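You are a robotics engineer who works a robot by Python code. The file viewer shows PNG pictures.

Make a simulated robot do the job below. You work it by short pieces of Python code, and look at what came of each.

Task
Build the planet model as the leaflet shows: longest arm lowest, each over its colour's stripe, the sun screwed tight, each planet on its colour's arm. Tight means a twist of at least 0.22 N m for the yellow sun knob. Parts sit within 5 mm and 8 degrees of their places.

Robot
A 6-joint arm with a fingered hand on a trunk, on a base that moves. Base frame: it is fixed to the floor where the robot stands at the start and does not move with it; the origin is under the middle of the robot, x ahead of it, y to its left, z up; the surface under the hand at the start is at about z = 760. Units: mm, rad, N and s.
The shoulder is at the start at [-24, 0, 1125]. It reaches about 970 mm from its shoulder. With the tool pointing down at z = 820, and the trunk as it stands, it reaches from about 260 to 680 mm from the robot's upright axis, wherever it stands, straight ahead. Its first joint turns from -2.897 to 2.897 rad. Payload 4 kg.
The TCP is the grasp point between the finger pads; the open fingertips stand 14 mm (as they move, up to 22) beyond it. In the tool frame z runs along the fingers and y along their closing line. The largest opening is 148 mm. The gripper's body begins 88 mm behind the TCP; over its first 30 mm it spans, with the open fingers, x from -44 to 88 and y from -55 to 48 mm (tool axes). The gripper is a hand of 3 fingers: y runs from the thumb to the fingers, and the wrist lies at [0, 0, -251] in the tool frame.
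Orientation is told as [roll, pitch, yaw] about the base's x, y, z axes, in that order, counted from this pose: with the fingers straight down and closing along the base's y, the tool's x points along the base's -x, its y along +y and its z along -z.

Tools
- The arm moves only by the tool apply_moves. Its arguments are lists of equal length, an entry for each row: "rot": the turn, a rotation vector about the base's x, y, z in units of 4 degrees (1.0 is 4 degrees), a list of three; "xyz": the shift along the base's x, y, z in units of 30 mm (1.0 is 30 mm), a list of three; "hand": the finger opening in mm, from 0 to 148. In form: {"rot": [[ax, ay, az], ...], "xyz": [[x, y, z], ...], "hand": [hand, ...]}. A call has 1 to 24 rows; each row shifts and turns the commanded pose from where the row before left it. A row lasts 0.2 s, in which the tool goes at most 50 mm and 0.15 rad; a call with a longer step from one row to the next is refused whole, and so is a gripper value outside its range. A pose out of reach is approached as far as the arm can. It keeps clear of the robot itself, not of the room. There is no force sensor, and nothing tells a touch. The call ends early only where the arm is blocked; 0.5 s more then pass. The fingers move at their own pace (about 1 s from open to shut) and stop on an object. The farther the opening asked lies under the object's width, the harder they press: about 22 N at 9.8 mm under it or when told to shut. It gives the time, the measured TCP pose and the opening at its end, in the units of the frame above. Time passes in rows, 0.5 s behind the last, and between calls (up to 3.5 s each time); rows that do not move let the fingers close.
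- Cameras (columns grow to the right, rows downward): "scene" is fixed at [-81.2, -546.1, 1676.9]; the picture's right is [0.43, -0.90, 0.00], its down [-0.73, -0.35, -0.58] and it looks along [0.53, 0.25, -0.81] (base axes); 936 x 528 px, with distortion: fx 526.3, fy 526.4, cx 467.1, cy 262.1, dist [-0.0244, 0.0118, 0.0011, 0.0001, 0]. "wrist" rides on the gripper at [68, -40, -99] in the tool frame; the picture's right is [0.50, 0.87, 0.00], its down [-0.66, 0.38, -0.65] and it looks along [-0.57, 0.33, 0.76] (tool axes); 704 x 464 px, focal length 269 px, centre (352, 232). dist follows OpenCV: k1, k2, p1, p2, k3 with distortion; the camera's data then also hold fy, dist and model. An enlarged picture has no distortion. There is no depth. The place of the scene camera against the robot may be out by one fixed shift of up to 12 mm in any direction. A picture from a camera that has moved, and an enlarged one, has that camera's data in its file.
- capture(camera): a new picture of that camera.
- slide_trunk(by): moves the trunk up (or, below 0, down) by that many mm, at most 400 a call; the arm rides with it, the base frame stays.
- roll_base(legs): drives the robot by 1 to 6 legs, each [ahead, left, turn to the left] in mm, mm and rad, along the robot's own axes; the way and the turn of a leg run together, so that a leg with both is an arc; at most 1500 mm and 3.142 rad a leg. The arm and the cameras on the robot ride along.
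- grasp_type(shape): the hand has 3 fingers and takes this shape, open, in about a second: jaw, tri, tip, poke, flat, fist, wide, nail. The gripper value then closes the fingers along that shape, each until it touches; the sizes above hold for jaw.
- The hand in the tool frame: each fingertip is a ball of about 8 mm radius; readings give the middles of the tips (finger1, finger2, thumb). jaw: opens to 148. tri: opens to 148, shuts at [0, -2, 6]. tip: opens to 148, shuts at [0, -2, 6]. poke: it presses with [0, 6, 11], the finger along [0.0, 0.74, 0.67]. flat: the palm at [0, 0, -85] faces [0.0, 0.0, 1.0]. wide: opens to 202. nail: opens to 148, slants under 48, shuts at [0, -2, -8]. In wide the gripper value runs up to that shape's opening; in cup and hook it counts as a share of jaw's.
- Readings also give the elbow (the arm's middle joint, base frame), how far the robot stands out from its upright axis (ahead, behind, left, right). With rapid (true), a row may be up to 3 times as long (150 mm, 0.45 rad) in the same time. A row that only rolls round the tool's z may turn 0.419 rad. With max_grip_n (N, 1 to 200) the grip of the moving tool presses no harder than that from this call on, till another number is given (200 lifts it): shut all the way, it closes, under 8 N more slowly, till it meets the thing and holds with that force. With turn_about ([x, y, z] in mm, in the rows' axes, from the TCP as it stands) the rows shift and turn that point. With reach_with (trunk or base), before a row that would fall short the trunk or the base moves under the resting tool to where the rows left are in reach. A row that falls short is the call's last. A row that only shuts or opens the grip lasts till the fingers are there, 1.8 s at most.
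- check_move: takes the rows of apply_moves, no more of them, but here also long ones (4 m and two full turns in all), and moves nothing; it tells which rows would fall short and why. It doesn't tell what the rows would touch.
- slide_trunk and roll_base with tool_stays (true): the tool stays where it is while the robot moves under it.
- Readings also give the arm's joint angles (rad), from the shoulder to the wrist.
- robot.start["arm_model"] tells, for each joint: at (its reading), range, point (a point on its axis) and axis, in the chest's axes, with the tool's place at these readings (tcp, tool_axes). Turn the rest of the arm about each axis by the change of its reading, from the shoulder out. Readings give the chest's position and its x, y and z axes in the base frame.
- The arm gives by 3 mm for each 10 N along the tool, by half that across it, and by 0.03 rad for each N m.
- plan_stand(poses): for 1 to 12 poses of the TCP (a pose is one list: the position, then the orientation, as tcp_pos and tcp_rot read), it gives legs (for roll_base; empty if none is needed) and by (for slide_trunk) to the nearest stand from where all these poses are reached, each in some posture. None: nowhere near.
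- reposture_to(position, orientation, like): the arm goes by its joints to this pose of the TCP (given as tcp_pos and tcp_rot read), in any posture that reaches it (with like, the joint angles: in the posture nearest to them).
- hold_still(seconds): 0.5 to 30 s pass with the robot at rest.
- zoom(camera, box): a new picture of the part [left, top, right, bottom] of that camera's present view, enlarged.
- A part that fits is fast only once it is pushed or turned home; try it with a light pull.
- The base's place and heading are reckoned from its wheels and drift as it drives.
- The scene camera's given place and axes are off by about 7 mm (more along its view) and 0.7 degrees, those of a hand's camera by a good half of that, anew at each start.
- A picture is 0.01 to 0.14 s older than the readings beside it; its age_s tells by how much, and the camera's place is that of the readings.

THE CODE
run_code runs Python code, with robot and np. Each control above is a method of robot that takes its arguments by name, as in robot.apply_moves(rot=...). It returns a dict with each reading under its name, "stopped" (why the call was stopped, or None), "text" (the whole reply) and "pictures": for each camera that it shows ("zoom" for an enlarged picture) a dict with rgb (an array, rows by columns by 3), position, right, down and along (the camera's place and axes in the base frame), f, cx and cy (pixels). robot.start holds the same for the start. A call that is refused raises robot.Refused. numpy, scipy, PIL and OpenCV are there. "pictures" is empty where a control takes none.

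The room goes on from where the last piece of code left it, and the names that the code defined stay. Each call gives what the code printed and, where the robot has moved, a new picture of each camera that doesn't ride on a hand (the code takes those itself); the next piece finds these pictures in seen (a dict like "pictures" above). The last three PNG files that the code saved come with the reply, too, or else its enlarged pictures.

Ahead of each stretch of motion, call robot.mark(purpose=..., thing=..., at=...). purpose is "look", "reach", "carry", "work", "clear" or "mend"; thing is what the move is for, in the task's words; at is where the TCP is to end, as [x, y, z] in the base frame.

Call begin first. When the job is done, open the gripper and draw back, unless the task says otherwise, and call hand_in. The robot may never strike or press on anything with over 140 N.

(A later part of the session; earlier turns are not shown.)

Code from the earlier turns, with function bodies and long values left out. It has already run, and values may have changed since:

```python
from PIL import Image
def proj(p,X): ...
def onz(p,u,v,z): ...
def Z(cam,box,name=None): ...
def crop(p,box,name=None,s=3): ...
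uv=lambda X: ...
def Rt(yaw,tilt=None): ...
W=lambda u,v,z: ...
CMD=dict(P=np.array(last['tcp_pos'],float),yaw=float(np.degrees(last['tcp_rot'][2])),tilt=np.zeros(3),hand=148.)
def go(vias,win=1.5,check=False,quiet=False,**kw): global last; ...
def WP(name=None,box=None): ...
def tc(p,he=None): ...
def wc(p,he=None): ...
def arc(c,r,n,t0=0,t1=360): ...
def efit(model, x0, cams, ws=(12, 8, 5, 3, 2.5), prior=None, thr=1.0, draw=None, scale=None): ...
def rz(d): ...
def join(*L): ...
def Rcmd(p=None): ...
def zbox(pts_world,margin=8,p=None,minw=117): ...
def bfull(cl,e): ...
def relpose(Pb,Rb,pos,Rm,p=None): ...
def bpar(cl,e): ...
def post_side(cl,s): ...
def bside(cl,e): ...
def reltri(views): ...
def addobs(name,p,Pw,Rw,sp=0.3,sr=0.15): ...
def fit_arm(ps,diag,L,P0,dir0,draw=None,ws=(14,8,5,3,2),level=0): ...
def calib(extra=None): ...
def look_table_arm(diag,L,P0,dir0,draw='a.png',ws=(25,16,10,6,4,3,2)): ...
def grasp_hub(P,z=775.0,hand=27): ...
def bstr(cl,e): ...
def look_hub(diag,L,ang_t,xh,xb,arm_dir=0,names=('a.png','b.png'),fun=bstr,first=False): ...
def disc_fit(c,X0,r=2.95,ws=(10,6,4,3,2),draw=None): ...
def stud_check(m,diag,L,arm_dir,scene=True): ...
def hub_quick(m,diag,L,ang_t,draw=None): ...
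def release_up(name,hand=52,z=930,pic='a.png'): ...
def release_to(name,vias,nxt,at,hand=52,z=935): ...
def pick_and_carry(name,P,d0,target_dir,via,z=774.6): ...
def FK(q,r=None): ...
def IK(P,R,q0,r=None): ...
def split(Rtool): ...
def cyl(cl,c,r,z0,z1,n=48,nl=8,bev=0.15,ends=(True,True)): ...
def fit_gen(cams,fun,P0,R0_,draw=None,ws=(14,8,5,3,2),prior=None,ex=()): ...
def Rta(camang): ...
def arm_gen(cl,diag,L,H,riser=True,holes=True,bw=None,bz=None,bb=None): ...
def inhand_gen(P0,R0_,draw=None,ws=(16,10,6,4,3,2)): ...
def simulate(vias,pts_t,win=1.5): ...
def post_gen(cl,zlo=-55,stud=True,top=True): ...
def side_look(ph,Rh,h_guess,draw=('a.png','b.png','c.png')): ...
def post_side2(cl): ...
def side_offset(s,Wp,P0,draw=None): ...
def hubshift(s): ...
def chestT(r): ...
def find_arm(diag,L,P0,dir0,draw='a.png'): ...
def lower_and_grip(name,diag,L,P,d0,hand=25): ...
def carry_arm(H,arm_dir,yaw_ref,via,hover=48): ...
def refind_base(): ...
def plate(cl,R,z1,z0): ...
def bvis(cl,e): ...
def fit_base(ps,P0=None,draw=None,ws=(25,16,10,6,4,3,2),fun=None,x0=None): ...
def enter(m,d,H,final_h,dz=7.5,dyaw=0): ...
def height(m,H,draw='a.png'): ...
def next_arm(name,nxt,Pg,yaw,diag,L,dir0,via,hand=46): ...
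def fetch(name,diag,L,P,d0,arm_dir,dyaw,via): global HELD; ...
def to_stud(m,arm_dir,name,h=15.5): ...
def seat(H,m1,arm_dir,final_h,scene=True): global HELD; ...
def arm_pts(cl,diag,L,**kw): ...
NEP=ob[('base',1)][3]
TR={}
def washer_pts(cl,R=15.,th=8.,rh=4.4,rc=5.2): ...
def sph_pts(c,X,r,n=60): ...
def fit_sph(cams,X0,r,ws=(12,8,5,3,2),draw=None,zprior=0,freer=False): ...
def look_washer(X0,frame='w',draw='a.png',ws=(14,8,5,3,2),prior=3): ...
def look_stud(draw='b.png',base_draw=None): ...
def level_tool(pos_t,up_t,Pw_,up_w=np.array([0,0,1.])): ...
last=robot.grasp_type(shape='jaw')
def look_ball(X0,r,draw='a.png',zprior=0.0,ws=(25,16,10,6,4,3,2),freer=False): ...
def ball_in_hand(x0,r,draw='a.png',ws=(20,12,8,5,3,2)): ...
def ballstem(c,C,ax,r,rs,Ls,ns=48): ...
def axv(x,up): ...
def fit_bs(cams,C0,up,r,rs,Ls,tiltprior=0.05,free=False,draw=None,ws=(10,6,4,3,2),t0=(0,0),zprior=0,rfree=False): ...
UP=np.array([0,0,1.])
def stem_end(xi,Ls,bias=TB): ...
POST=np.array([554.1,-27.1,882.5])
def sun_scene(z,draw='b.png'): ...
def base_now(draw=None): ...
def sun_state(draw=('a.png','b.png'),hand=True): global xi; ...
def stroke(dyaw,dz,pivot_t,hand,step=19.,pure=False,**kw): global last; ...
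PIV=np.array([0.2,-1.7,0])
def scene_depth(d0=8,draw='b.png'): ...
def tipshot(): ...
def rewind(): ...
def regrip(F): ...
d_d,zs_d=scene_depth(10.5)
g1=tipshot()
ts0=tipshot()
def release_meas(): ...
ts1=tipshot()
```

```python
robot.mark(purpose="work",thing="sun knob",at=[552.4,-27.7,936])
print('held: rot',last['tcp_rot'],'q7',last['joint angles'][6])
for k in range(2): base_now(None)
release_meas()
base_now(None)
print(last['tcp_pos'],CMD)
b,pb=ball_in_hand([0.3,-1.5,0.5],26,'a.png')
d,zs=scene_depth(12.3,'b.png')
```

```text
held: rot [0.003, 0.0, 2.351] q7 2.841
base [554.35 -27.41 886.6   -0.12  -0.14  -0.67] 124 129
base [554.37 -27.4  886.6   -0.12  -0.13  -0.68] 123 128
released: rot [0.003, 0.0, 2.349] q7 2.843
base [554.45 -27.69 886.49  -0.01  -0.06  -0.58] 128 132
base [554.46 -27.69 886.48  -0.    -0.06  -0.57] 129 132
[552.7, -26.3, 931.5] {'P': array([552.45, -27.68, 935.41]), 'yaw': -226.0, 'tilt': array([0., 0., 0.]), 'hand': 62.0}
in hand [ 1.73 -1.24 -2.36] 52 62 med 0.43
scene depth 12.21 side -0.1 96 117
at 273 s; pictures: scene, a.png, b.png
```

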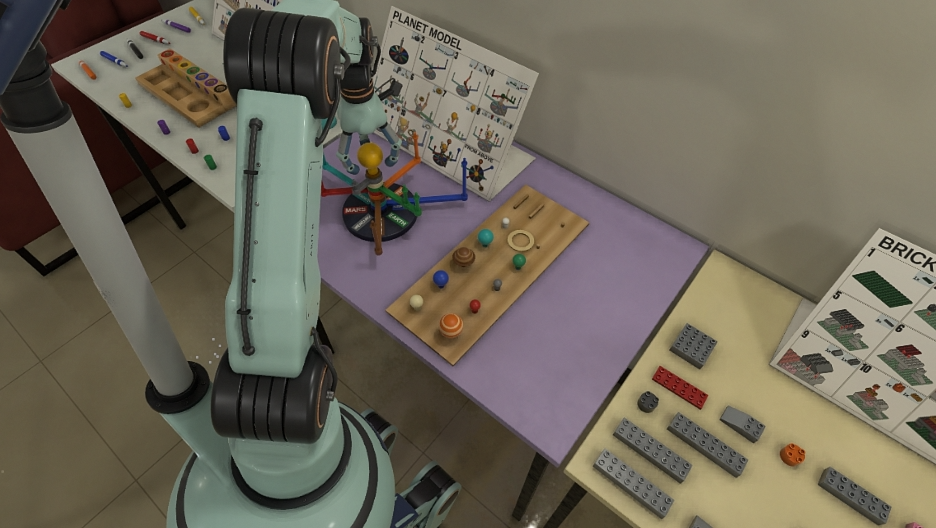

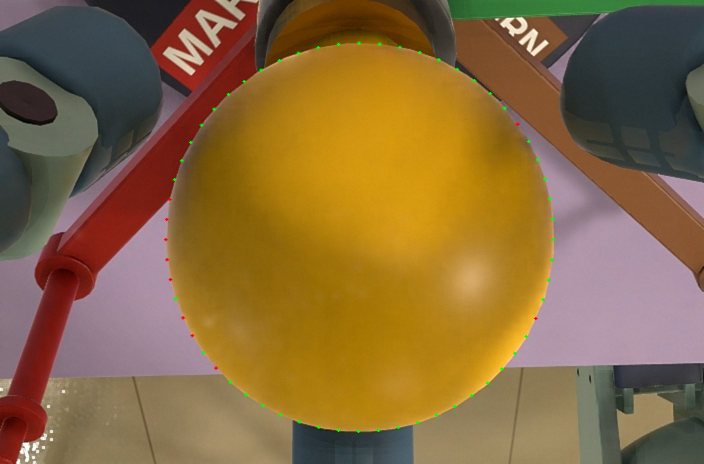

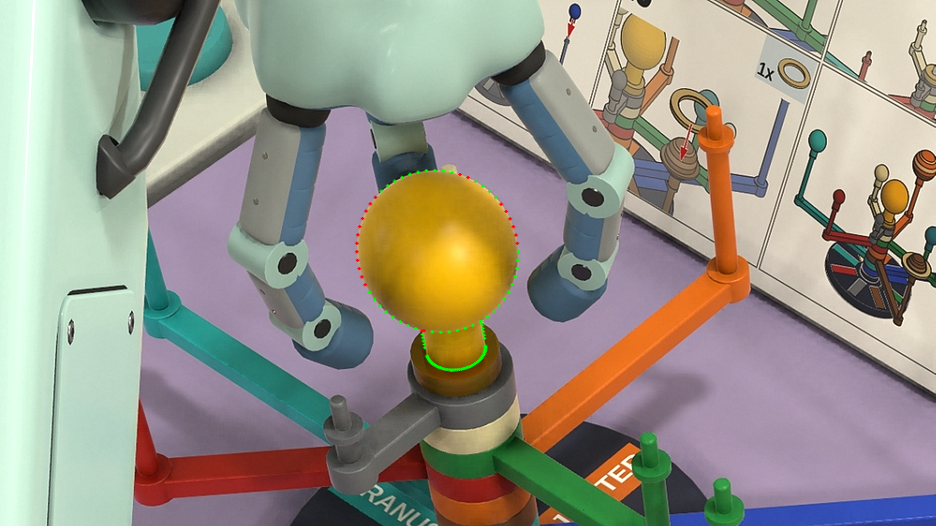

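```python
robot.mark(purpose="work",thing="sun knob",at=[552.4,-27.7,940])
Cw=CMD['P']+Rcmd()@b
print(Cw)
y=-176.
Pn=Cw-Rt(y)@np.array([0.3,-1.5,3.0])
go([dict(P=Pn,yaw=y,hand=60,n=3)],win=0.8)
b2,pb=ball_in_hand([0.3,-1.5,3],26,None)
base_now(None)
regrip(11)
print(last['grip_width'],last['fingertips'],last['tcp_pos'],last['tcp_rot'],last['joint angles'][6])
base_now(None)
b3,pb=ball_in_hand(b2,26,None)
tsA=tipshot()
stroke(-20,0,b3*[1,1,0],0,step=7)
base_now('a.png')
tsB=tipshot(); Image.fromarray(np.vstack([tsA['rgb'],tsB['rgb']])).save('c.png')
d,zs=scene_depth(12.3,'b.png')
```

```text
[554.55 -28.07 937.76]
t 275.0 cmd [554.36 -29.59 940.76] -176.0 err [ 0.04 -0.01 -1.86] [-0.22 -0.13  0.5 ] w 61.6 q [-0.64  0.44  0.    1.57 -0.13  1.    1.97] trunk 112.0 
   tips [[33.3, 18.5, 6.1], [-32.6, 18.9, 6.1], [0.2, -37.9, 5.2]]
in hand [ 0.04 -2.44  3.76] 58 61 med 0.34
base [553.94 -27.2  885.51   0.22   0.17  -0.54] 142 144
47.5 [[25.2, 15.6, 5.5], [-24.7, 14.7, 4.9], [0.4, -32.6, 6.1]] [554.3, -29.5, 938.6] [0.004, 0.002, -3.064] 1.969
base [554.08 -27.15 885.83   0.18   0.19  -0.41] 134 137
in hand [ 0.13 -2.52  3.53] 51 56 med 0.32
t 277.5 yaw -196.0 err [ 1.61 -1.75 -3.06] [-0.35 -0.2   1.18] q7 2.311 w 46.7 tips [[25.8, 11.5, 5.4], [-22.9, 18.0, 4.8], [0.4, -32.6, 6.1]] 
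base [553.29 -26.84 886.06   0.21   0.4   -1.15] 144 149
scene depth 12.37 side -0.19 77 86
at 277 s; pictures: scene, a.png, c.png, b.png
```

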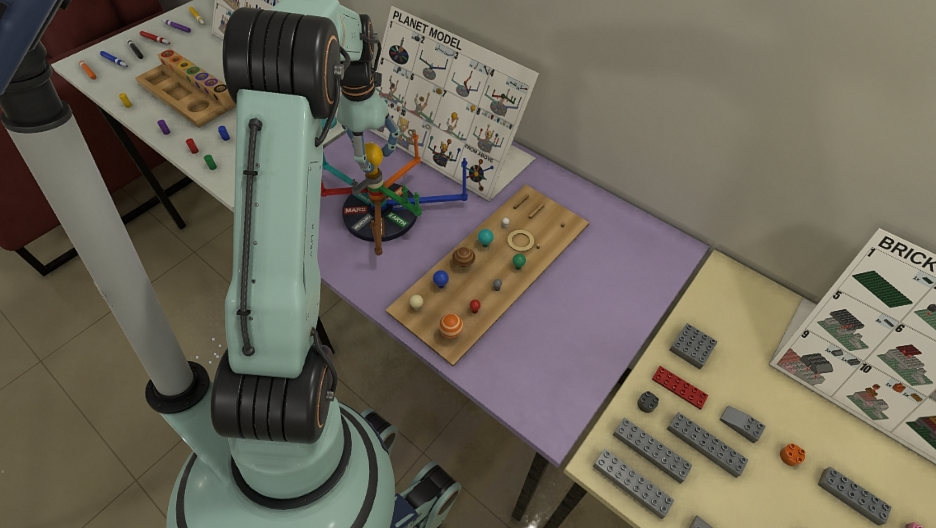

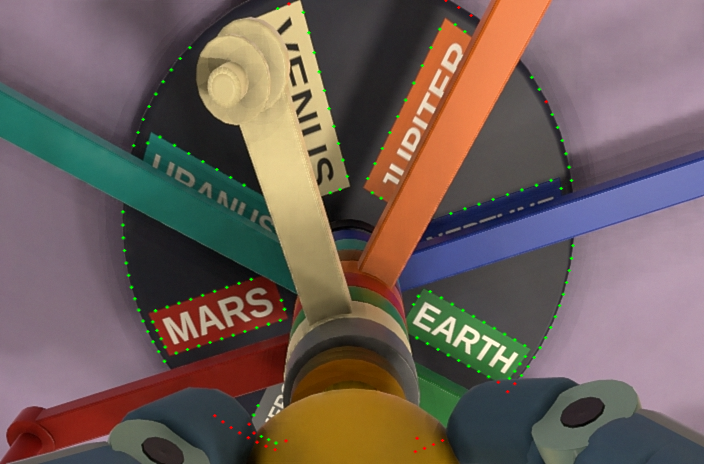

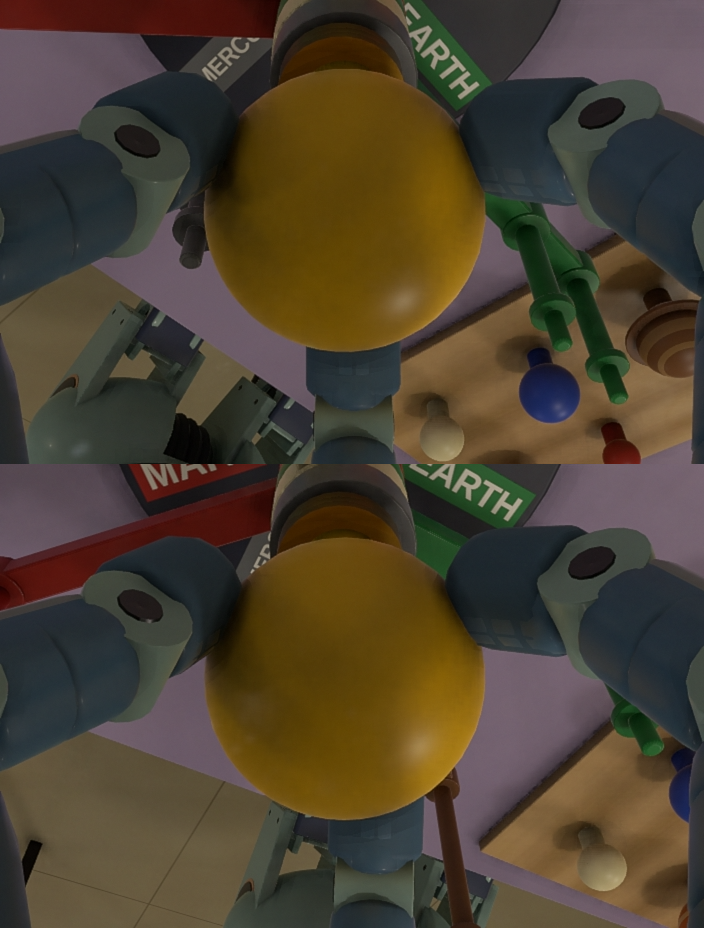

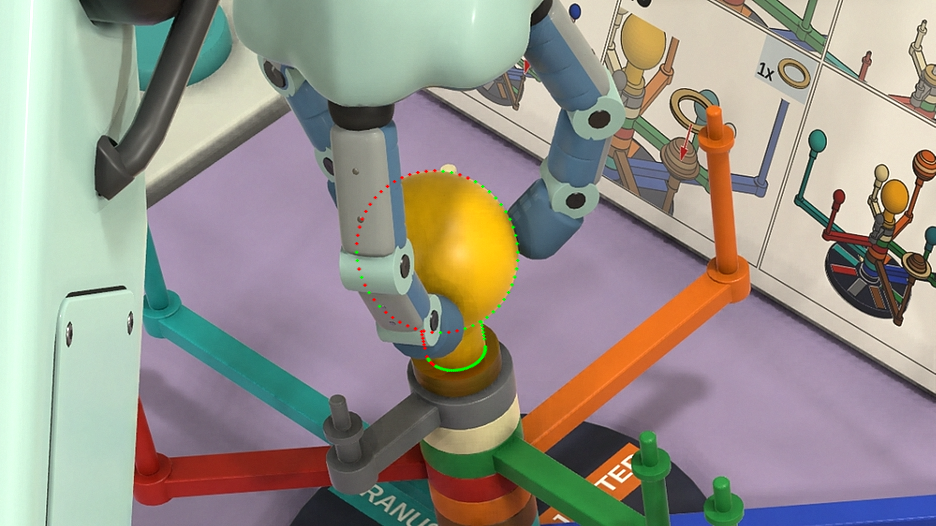

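```python
robot.mark(purpose="clear",thing="sun knob",at=CMD['P'].round(1).tolist())
print('held: rot',last['tcp_rot'],'q7',last['joint angles'][6])
base_now(None)
release_meas()
p=Z('scene',[355,160,395,195],'a.png')
p=WP('b.png',zbox([POST+[0,0,6]],margin=25))
Z('scene',[380,0,540,200],'c.png');
```

```text
held: rot [0.005, 0.005, 2.883] q7 2.311
base [553.49 -26.87 886.07   0.23   0.51  -1.15] 145 150
released: rot [0.006, 0.005, 2.873] q7 2.321
base [553.39 -26.93 885.96   0.27   0.38  -0.63] 152 159
at 279 s; pictures: scene, a.png, b.png, c.png
```

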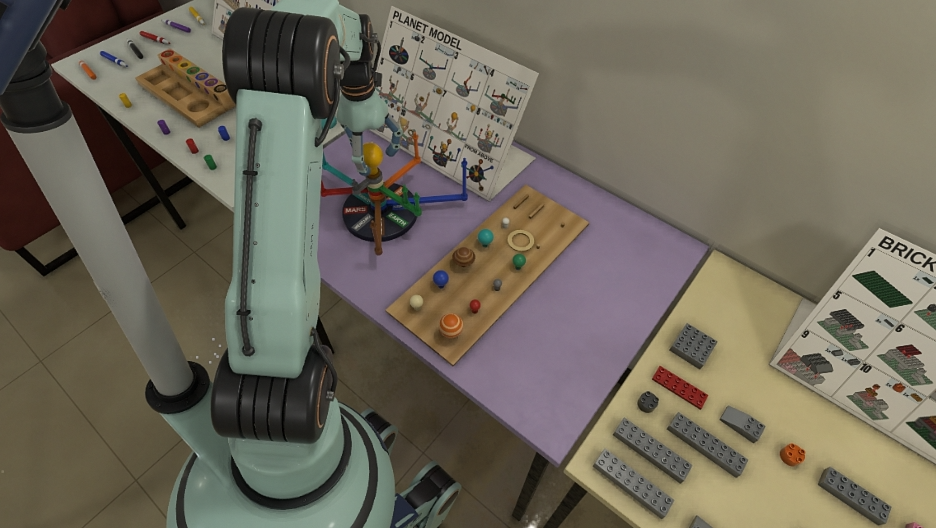

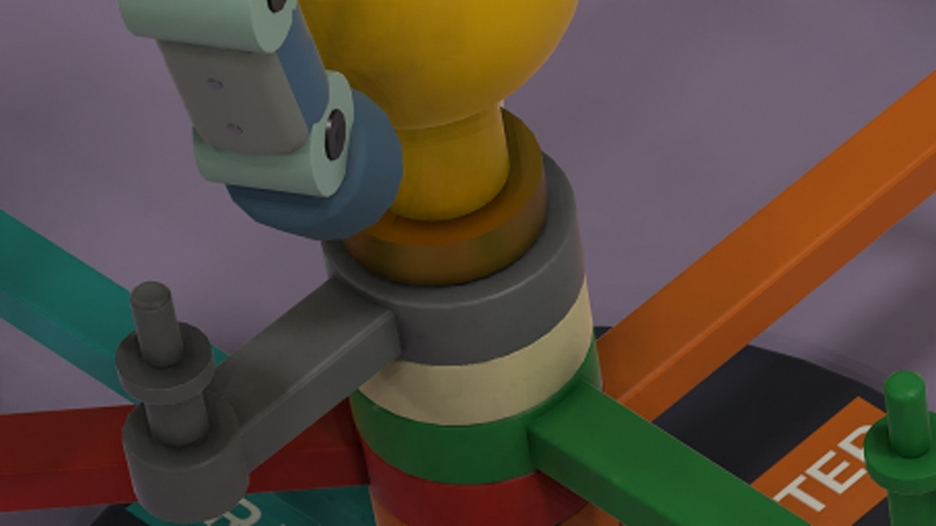

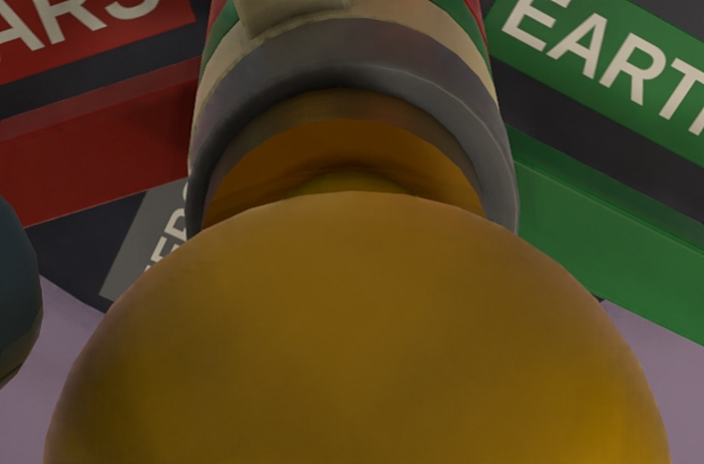

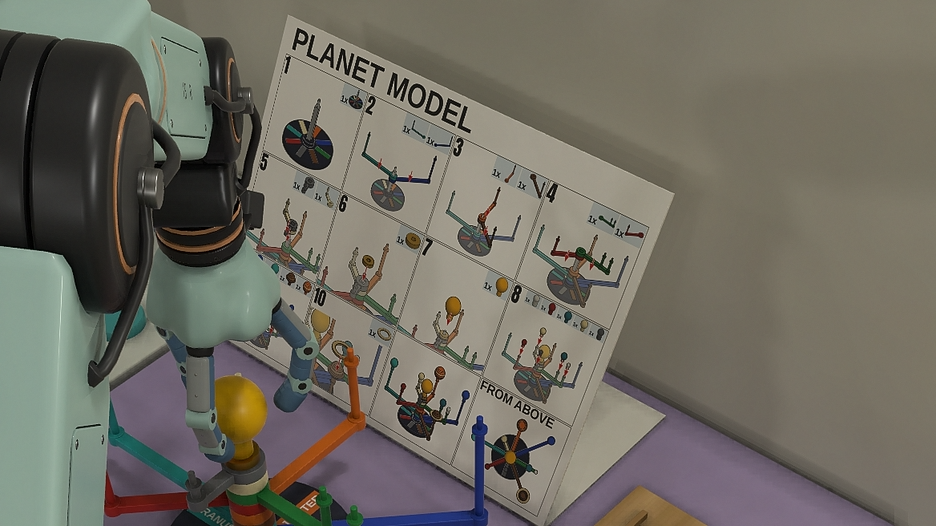

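```python
ARM={'Neptune':(0,191),'Jupiter':(45,132),'Venus':(90,70),'Uranus':(135,172),'Mars':(180,112),'Mercury':(225,48),'Saturn':(270,152),'Earth':(315,90),'Moon':(315,123)}
def pegw(n,Pb=POST,Rb=None):
    a,L=ARM[n]; R=rz(NEP) if Rb is None else Rb
    return Pb+R@np.array([L*np.cos(np.radians(a)),L*np.sin(np.radians(a)),28.5])
for n in ARM: print(n,pegw(n).round(1),uv(pegw(n)).round(0))
Pb,Rb,p1=base_now()
WP('a.png',zbox([pegw('Venus',Pb,Rb)-[0,0,10]],margin=10))
Z('scene',[395,180,435,215],'b.png')
Z('scene',[470,205,550,300],'c.png');
```

```text
Neptune [ 655.6 -188.9  911. ] [682. -19. 911.]
Jupiter [682.8 -56.6 911. ] [675. 116. 911.]
Venus [613.4  10.1 911. ] [591. 163. 911.]
Uranus [592.5 140.6 911. ] [539. 284. 911.]
Mars [494.6  67.8 911. ] [462. 189. 911.]
Mercury [507.3 -16.4 911. ] [495. 111. 911.]
Saturn [ 425.3 -107.9  911. ] [439.   2. 911.]
Earth [ 534.  -114.8  911. ] [546.  22. 911.]
Moon [ 526.6 -147.   911. ] [547. -11. 911.]
base [553.41 -26.94 885.96   0.27   0.39  -0.63] 153 158
at 279 s; pictures: a.png, b.png, c.png
```

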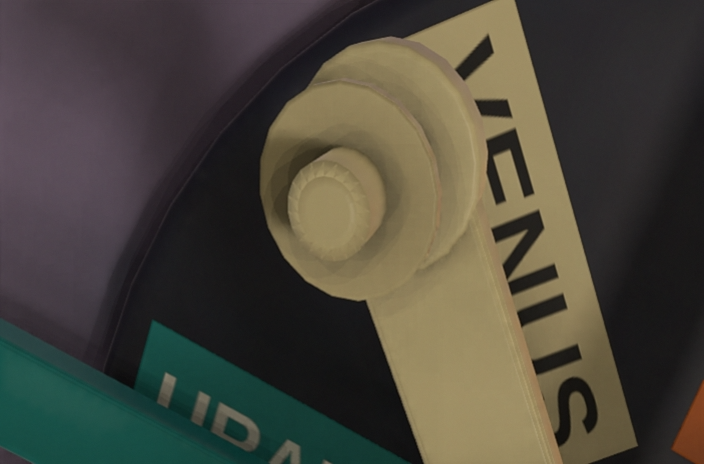

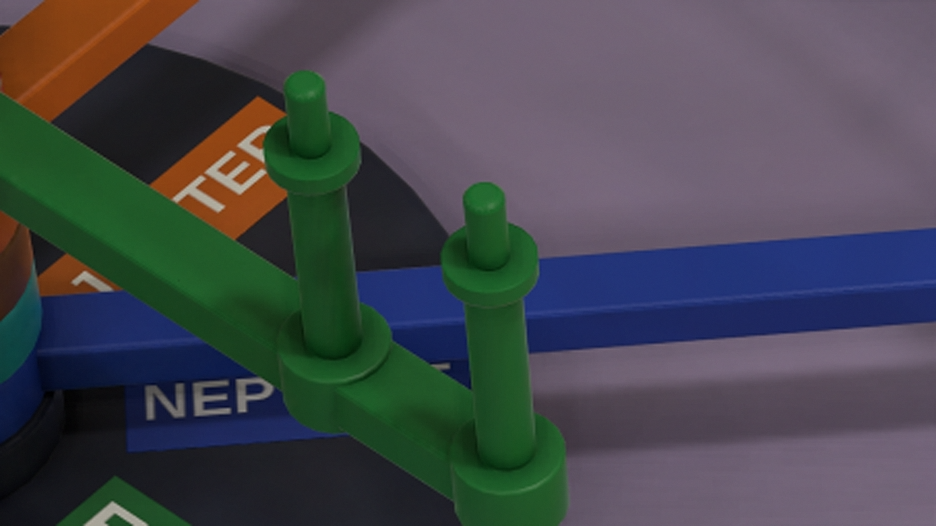

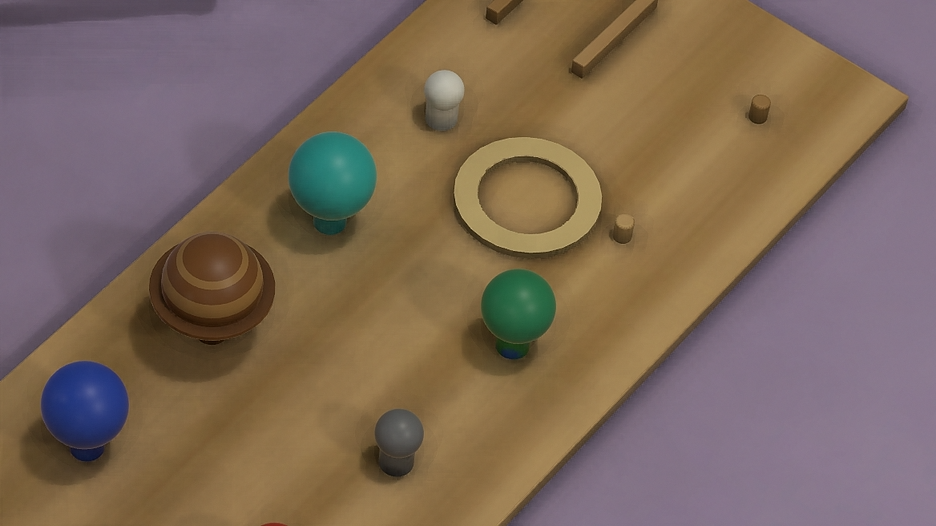

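```python
def pegpts(cl,ex,riser=14):
    # origin: collar top centre; ex = rp,hp,rc,tc,rr
    rp,hp,rc,tcc,rr=ex
    A=cyl(cl,(0,0),rp,0.5,hp-0.6,32,10,bev=0.0,ends=(False,False))
    # rounded tip: far half of the shoulder circle
    a=arc([0,0,hp-0.3],rp-0.35,32); rad=a[0]*[1,1,0]/rp; sd=((cl-a[0])*rad).sum(1)/np.linalg.norm(cl); A2=(a[0],a[1],sd<-0.12)
    B=cyl(cl,(0,0),rc,-tcc,0,64,3,bev=0.1)
    # hide collar points behind the peg
    def hid(P,r,z0,z1):
        d=cl-P; out=np.zeros(len(P),bool)
        for z in np.linspace(z0,z1,14):
            t=(z-P[:,2])/d[:,2]; Q=P+d*t[:,None]; out|=(t>0)&(np.hypot(Q[:,0],Q[:,1])<r)
        return out
    B=(B[0],B[1],B[2]&~hid(B[0],rp+0.4,0.01,hp))
    C=cyl(cl,(0,0),rr,-tcc-riser-4,-tcc-2,8,10,ends=(False,False)); C=(C[0],C[1],C[2]&~hid(C[0],rc+0.4,-tcc,0))
    return join(A,A2,B,C)
zs=Z('scene',[395,180,435,215])
for n in ['Earth','Moon']:
    c=dict(zs); px={'Earth':(313,147),'Moon':(490,256)}[n]; X=onz(c,*px,905.) 
    print(X)
    model=lambda x,c: (lambda r:(r[0]+np.r_[x[:2],905.],r[1],r[2]))(pegpts(c['position']-np.r_[x[:2],905.],x[2:7]))
    x,info=efit(model,np.r_[X[:2],2.9,12,6.7,3,4],[c],ws=(10,6,4,3,2),draw=['a.png'],thr=0.5); print(n,x,info)
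Z('scene',[495,208,545,275],'b.png')
Z('scene',[468,98,525,145],'c.png');
```

```text
[ 528.52 -119.16  905.  ]
Earth [ 528.85 -118.71    2.77   11.66    6.44    3.51    4.28] {'n': 97, 'inl': 89, 'med': 0.2957277027075139, 'sd': array([0.06, 0.04, 0.02, 0.09, 0.03, 0.1 , 0.04])}
[ 521.31 -149.98  905.  ]
Moon [ 521.33 -149.87    2.79   11.58    6.41    3.63    3.83] {'n': 96, 'inl': 81, 'med': 0.3630970046781312, 'sd': array([0.06, 0.04, 0.02, 0.09, 0.03, 0.11, 0.04])}
at 279 s; pictures: a.png, b.png, c.png
```

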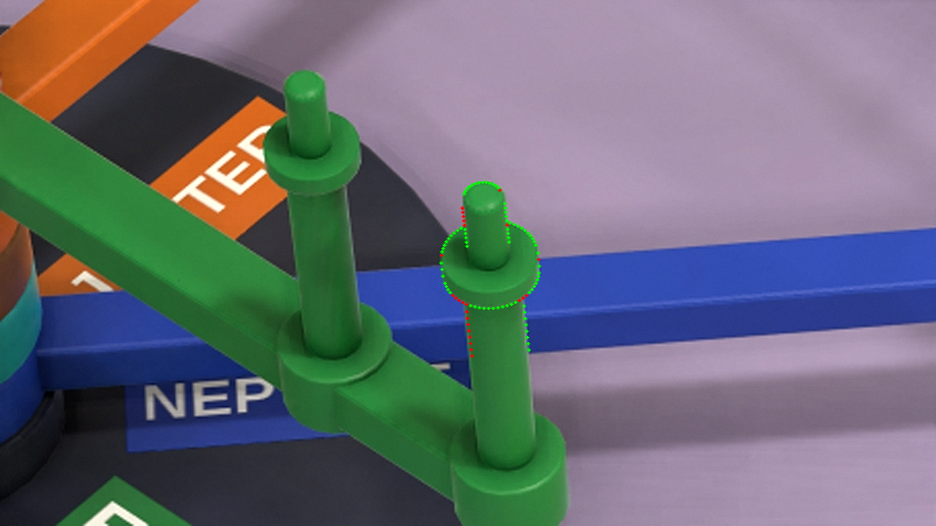

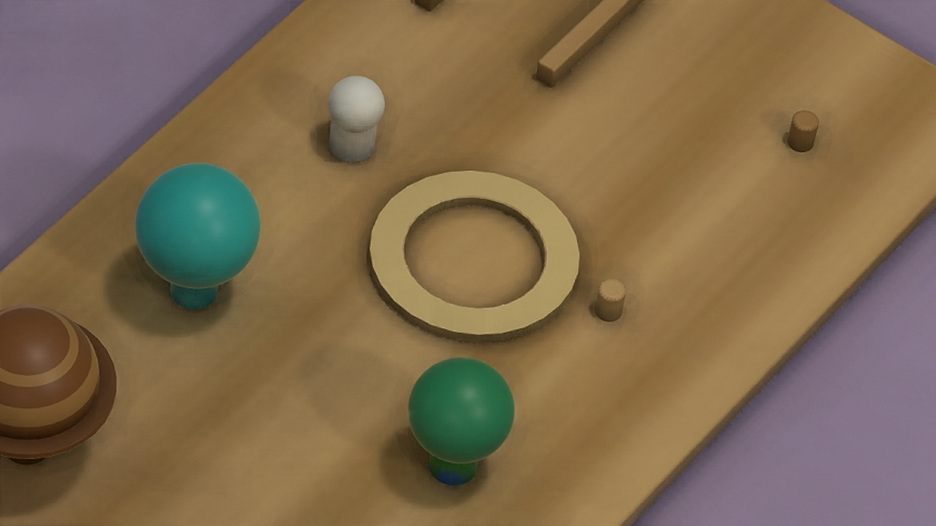

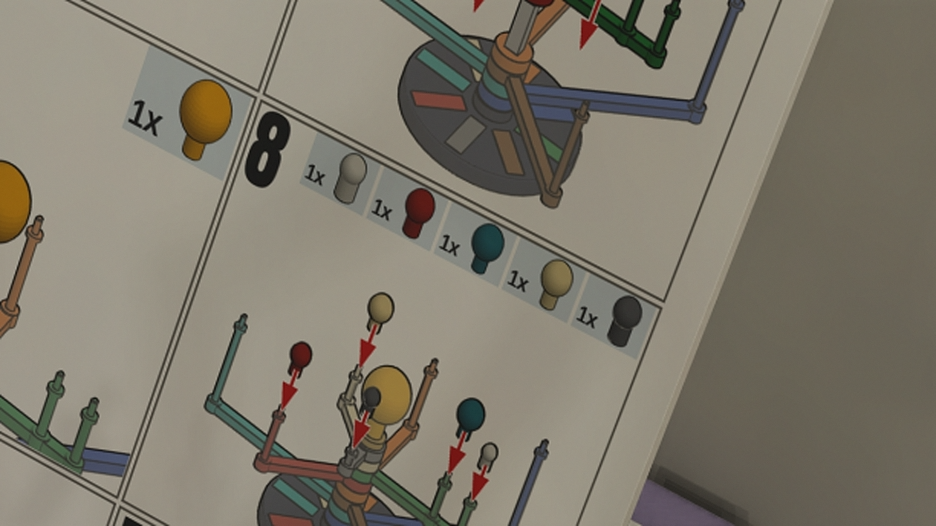

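```python
PL={'Moon':dict(r=8,C=W(694,-131,785)),'Mars':dict(r=11,C=W(480.8,-220.2,789)),'Earth':dict(r=14,C=W(622,-221.6,793.7)),'Venus':dict(r=13,C=W(410.6,-128.9,792)),'Mercury':dict(r=9,C=W(551.1,-220.8,787)),
    'Uranus':dict(r=17,C=W(623,-131,796)),'Neptune':dict(r=16,C=W(481,-130,795)),'Saturn':dict(r=19,C=W(551,-131,800)),'Jupiter':dict(r=23,C=W(409.6,-219.2,802.6))}
for n,d in PL.items():
    c=Z('scene',np.r_[proj(seen['scene'],TR[n]['C'])[0]-[35,18],proj(seen['scene'],TR[n]['C'])[0]+[35,22]])
    if n=='Saturn': continue
    def model(x,c):
        return ballstem(c,np.r_[x[:2],768.3+x[4]],UP,x[2],x[3],x[4])
    x,info=efit(model,np.r_[TR[n]['C'][:2],d['r'],6.5,d['r']+11],[dict(c)],ws=(16,10,6,4,3,2),draw=['a.png' if n=='Moon' else None])
    print(n,x,uv(np.r_[x[:2],0])[:2],info['inl'],info['n']); d['scene']=x
C=PL['Moon']['C']
vias=[dict(d=[0,0,42],v=30),dict(P=W(*uv(CMD['P'])[:2],0)*0.45+0.55*W(694,-131,0)+[0,0,975],yaw=-182,hand=44),dict(P=np.r_[C[:2],915],yaw=-170,hand=36),dict(P=C+[0,0,24],v=36)]
go(vias,check=True)
simulate(vias,[np.array([0,0,14.]),np.array([82,-48,-95.])])
```

```text
Moon [ 639.36 -300.18    6.24    6.68   14.51] [ 694.12 -130.74] 48 63
Mars [ 417.11 -327.79   10.37   10.3    12.82] [ 485.83 -213.06] 44 56
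Earth [ 556.05 -366.57   15.11   12.98   16.33] [ 630.05 -215.86] 47 61
Venus [ 372.72 -221.24   12.74    9.19   15.61] [ 416.2 -121. ] 40 53
Mercury [ 485.39 -347.56    8.8     9.01    9.12] [ 556.89 -215.12] 67 80
Uranus [ 581.28 -277.1    15.46   14.7    13.19] [ 632.11 -122.91] 53 64
Neptune [ 443.44 -237.89   14.43   14.18   12.42] [ 488.84 -119.43] 46 57
Jupiter [ -79.19 -544.99    0.11    0.01  904.47] [  59.63 -547.48] 0 0
13 rows: every row is in reach
fingertips at the last pose, as now bent (base frame): [[676.0, -312.0, 802.0], [611.0, -326.0, 801.0], [633.0, -262.0, 801.0]]
[-0.64  0.42  1.55 -0.12  1.03  2.32] 0.0 0.68 | [543. 110. 936.] [ 627.  156. 1045.] wrist [ 543.  110. 1201.]
[-0.58  0.38  1.52 -0.11  1.1   2.2 ] 0.0 0.81 | [561.  82. 967.] [ 642.  132. 1076.] wrist [ 561.   82. 1232.]
[-0.42  0.38  1.5  -0.08  1.09  1.89] 0.0 0.91 | [606.   9. 963.] [ 680.   70. 1072.] wrist [ 606.    9. 1227.]
[-0.26  0.44  1.45 -0.05  1.07  1.59] 0.0 0.93 | [649. -59. 941.] [ 714.   10. 1050.] wrist [ 649.  -59. 1205.]
[-0.14  0.55  1.38 -0.03  1.04  1.34] 0.0 0.96 | [ 688. -121.  903.] [ 744.  -44. 1012.] wrist [ 688. -121. 1167.]
[-0.12  0.64  1.4  -0.03  0.92  1.3 ] 0.0 1.08 | [ 694. -131.  838.] [749. -53. 947.] wrist [ 694. -131. 1102.]
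[-0.11  0.71  1.41 -0.03  0.85  1.3 ] 0.0 1.16 | [ 694. -131.  795.] [749. -53. 904.] wrist [ 694. -131. 1060.]
at 279 s; pictures: scene, a.png
```

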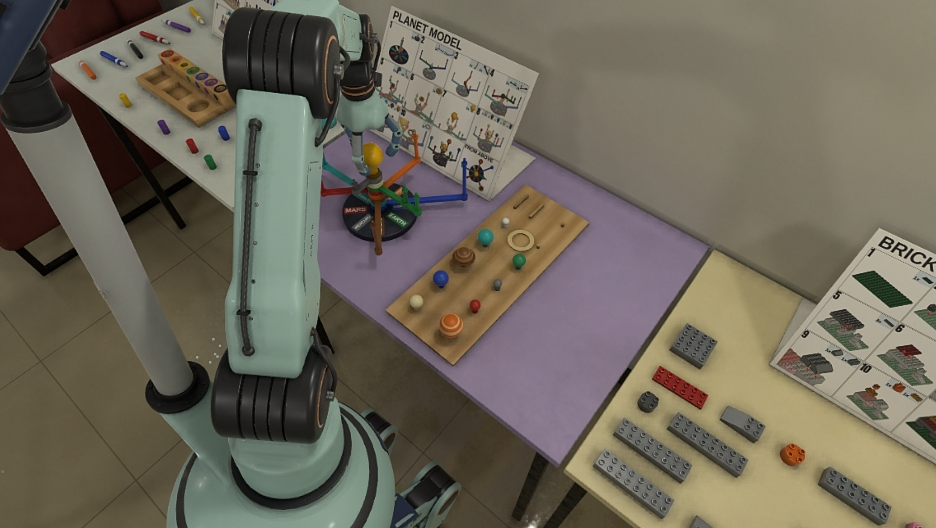

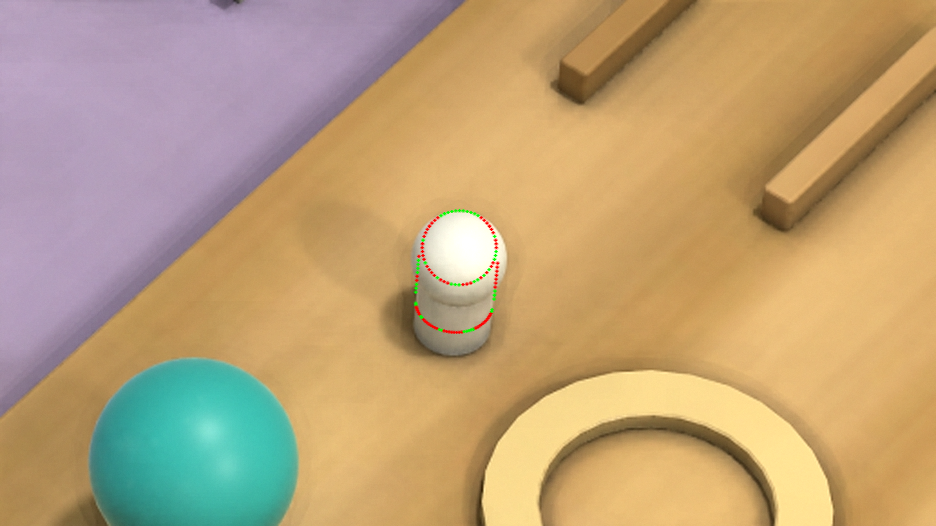

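```python
robot.mark(purpose="reach",thing="Moon",at=(C+[0,0,5.5]).round(1).tolist())
go(vias)
X,p=look_ball(C,8,'a.png',zprior=0.0,ws=(40,25,16,10,6,4,3,2))
WP('b.png');
```

```text
t 282.0 cmd [ 639.18 -300.4   809.  ] -170.0 err [ 0.12 -0.5  -2.  ] [-0.14 -0.2   0.63] w 35.2 q [-0.12  0.71  0.    1.42 -0.03  0.83  1.29] trunk 112.0 
   tips [[21.6, 13.7, 5.9], [-21.9, 13.5, 5.8], [0.1, -25.0, 6.5]]
ball [ 636.19 -300.53  788.65    8.  ] [ 691.14 -131.87  788.65] 58 58 med 0.11
at 282 s; pictures: scene, a.png, b.png
```

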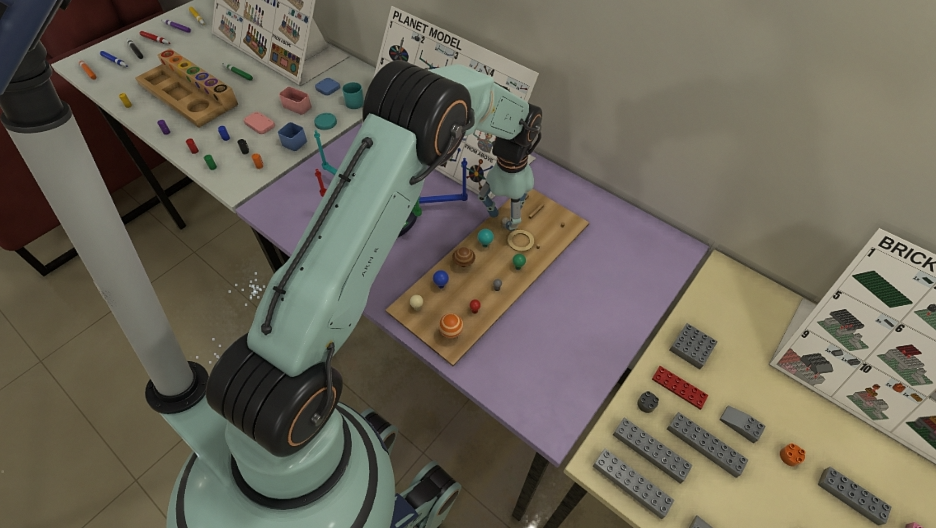

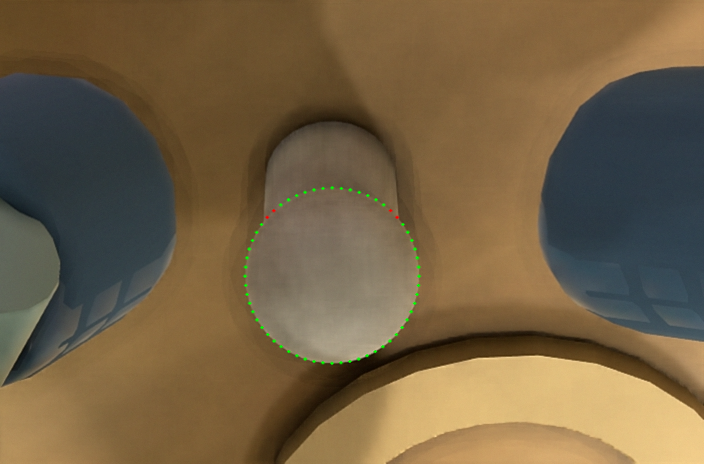

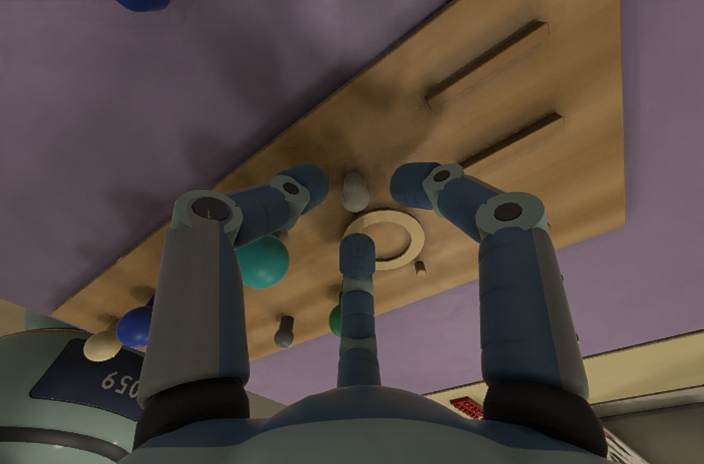

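```python
def dims(n,X,p,draw='a.png',Ls0=None):
    r=PL[n]['r']
    x,info=fit_bs([wc(p)],X,UP,r,6.5,Ls0 or r+10.5,tiltprior=5,free=True,draw=[draw],ws=(16,10,6,4,3,2))
    print(n,'C',x[:3],'tilt',x[3:5],'rs',round(x[5],2),'Ls',round(x[6],2),'bottom z',round(x[2]-x[6]+last['tcp_pos'][2]-CMD['P'][2],1),info['inl'],info['n'],round(info['med'],2))
    PL[n].update(rs=x[5],Ls=x[6]); return x
x=dims('Moon',X,p)
print(Rcmd().T@(x[:3]-CMD['P']))
```

```text
Moon C [ 636.19 -300.53  788.65] tilt [0.02 0.55] rs 6.51 Ls 17.5 bottom z 769.2 111 115 0.12
[-2.97 -0.4  20.35]
at 282 s; pictures: a.png
```

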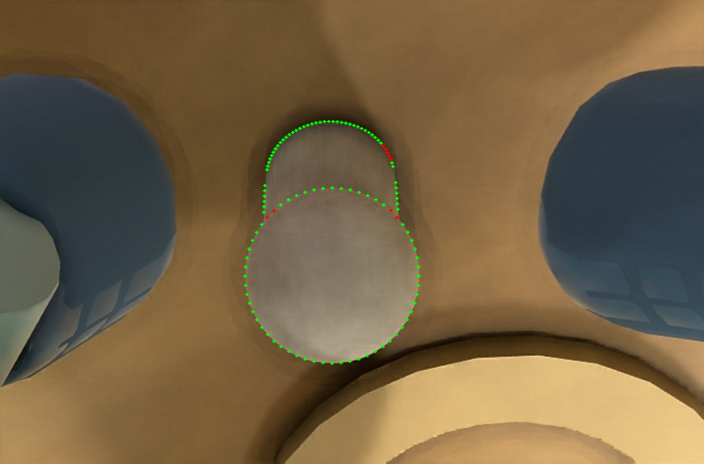

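```python
GB=np.array([0.1,-1.0,5.5])
Pg=x[:3]-Rcmd()@GB
robot.mark(purpose="reach",thing="Moon",at=Pg.round(1).tolist())
go([dict(P=Pg,hand=27,n=2)],win=0.8)
b,pb=ball_in_hand(GB,8,'a.png',ws=(30,20,12,8,5,3,2))
tipshot_=WP('b.png',[285,150,425,242])
```

```text
t 283.1 cmd [ 636.27 -301.53  794.15] -170.0 err [ 0.03  1.13 -3.05] [-0.14 -0.2   0.63] w 28.0 q [-0.11  0.73  0.    1.43 -0.03  0.8   1.29] trunk 112.0 
   tips [[17.8, 9.7, 5.0], [-18.6, 10.1, 5.3], [-0.5, -21.0, 6.1]]
in hand [ 0.93 -0.23  5.06] 59 60 med 0.11
at 283 s; pictures: scene, a.png, b.png
```

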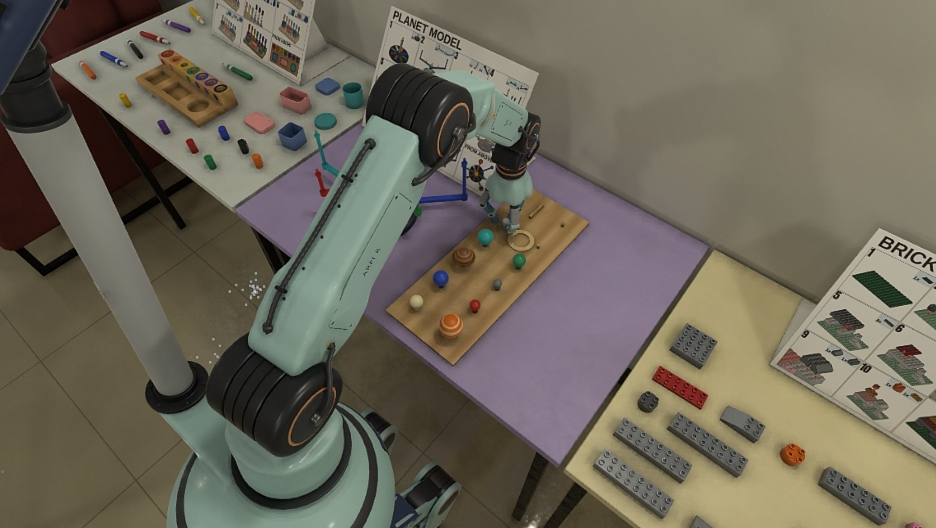

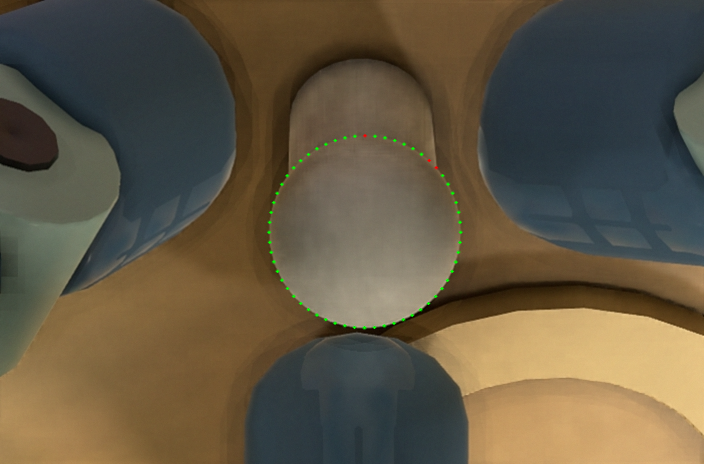

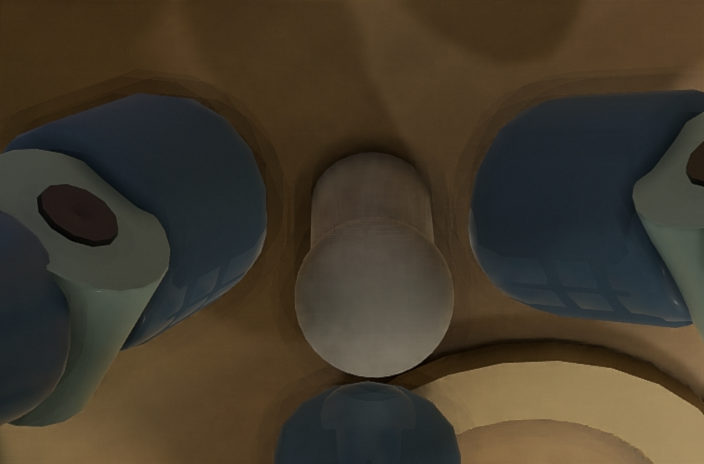

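```python
dP=Rcmd()@np.array([0.6,0.65,0])
go([dict(d=dP,hand=20,n=1)],win=0.3,max_grip_n=12,quiet=True)
go([dict(hand=0,n=0.01)],win=0.5,max_grip_n=12)
def inhand(n,x0=None,draw='a.png',ws=(16,10,6,4,3,2)):
    d=PL[n]; r=d['r']; b0=GB if x0 is None else x0[:3]
    c=tc(dict(f=269.3,cx=352.,cy=232.,rgb=None)); pts=ballstem(c,np.array(b0,float),-UP,r,d['rs'],d['Ls'])[0]; a=proj(c,pts); ce=(a.max(0)+a.min(0))/2; w=max(117,(a[:,1].max()-a[:,1].min()+20)*704/464); h=w*464/704
    p=WP(None,[ce[0]-w/2,ce[1]-h/2,ce[0]+w/2,ce[1]+h/2])
    xs,info=fit_sph([tc(p)],np.array(b0,float),r,ws=(25,16,10,6,4,3,2))
    x,info=fit_bs([tc(p)],xs[:3],-UP,r,d['rs'],d['Ls'],t0=(0,0) if x0 is None else x0[3:5],draw=[draw],ws=ws)
    print('in hand',x[:3],'tilt',x[3:5],info['inl'],info['n'],round(info['med'],2),'sd',info['sd'][:5]); return x,p
xi,p=inhand('Moon')
```

```text
t 285.0 cmd [ 636.97 -302.07  794.15] -170.0 err [ 0.33  0.67 -1.85] [-0.12 -0.31  0.63] w 11.3 q [-0.11  0.73  0.    1.43 -0.03  0.8   1.29] trunk 112.0 
   tips [[12.9, 6.2, 5.4], [-12.6, 7.5, 5.5], [0.0, -12.8, 5.5]]
in hand [-0.19  0.39  3.83] tilt [ 2.16 -0.26] 75 75 0.07 sd [0.08 0.05 0.12 0.11 0.11]
at 285 s; pictures: scene, a.png
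```

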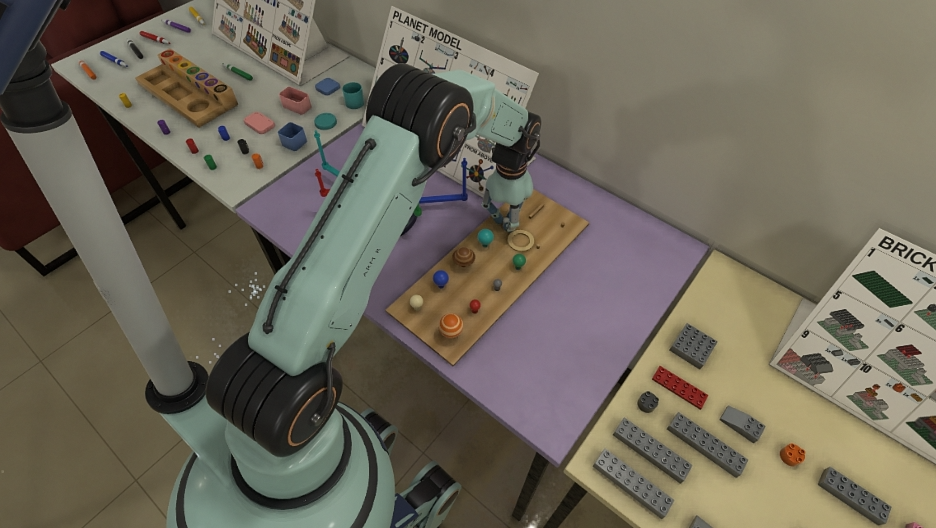

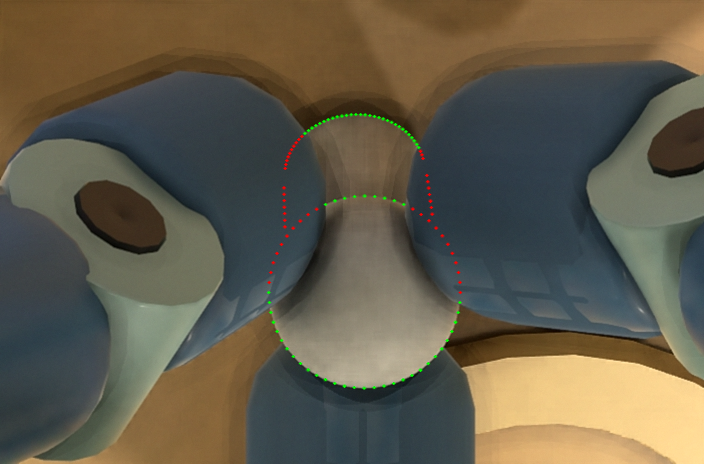

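```python
PEG=np.array([2.85,11.8,6.5,3.6,4.0])
def fit_peg(c,X0,R=np.eye(3),draw=None,ws=(30,20,12,8,5,3,2),ex=None,freeex=False,zp=0.0,mask=None):
    ex=PEG if ex is None else ex
    def model(x,c):
        P,T,v=pegpts(R.T@(c['position']-x[:3]),x[3:8]); return P@R.T+x[:3],T@R.T,v
    k=np.array([0.5,0.5,100,0.5,0.5]) if freeex else 100
    c=dict(c)
    if mask is not None: c['mask']=mask
    x,info=efit(model,np.r_[X0,ex],[c],ws=ws,draw=[draw],thr=0.6,prior=lambda x:np.r_[(x[3:8]-ex)*k,(x[2]-X0[2])*zp]); return x,info
def carry(n,yaw,hover=13,mid=None,zt=962):
    d=PL[n]; pg=pegw(n)+[0,0,3]; e_t=xi[:3]+[0,0,d['Ls']]
    Ph=pg+[0,0,hover]-Rt(yaw)@e_t; P0=CMD['P']; zt=max(zt,Ph[2]+8)
    dv=(Ph-P0)*[1,1,0]; L=np.linalg.norm(dv)
    vias=[dict(d=[0,0,16],v=14),dict(d=[0,0,45],v=36)]
    vias+=[dict(P=np.r_[(P0+dv*max(0.2,(L-110)/L))[:2],zt],yaw=CMD['yaw']+0.7*(yaw-CMD['yaw']))] if mid is None else mid
    vias+=[dict(P=Ph+[0,0,6],yaw=yaw),dict(P=Ph,n=0.7)]
    return vias,Ph
vias,Ph=carry('Moon',-127)
robot.mark(purpose="carry",thing="Moon",at=(Ph-[0,0,25]).round(1).tolist())
go(vias)
xi,p=inhand('Moon',xi)
cz=pegw('Moon')+[0,0,3-11.8]
pp=WP('b.png',zbox([cz,cz+[0,0,30],cz-[0,0,12]],margin=15))
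zs=Z('scene',[405,170,445,215],'c.png')
```

```text
t 287.7 cmd [ 526.43 -146.61  948.32] -127.0 err [ 0.07  0.51 -1.42] [-0.02 -0.13  0.38] w 11.4 q [-0.43  0.27  0.    1.79 -0.09  0.92  0.9 ] trunk 112.0 
   tips [[10.8, 6.7, 4.9], [-12.6, 7.5, 5.5], [0.6, -12.3, 5.9]]
in hand [-0.37  0.68  3.6 ] tilt [1.28 0.03] 70 71 0.11 sd [0.11 0.07 0.16 0.13 0.15]
at 288 s; pictures: scene, a.png, b.png, c.png
```

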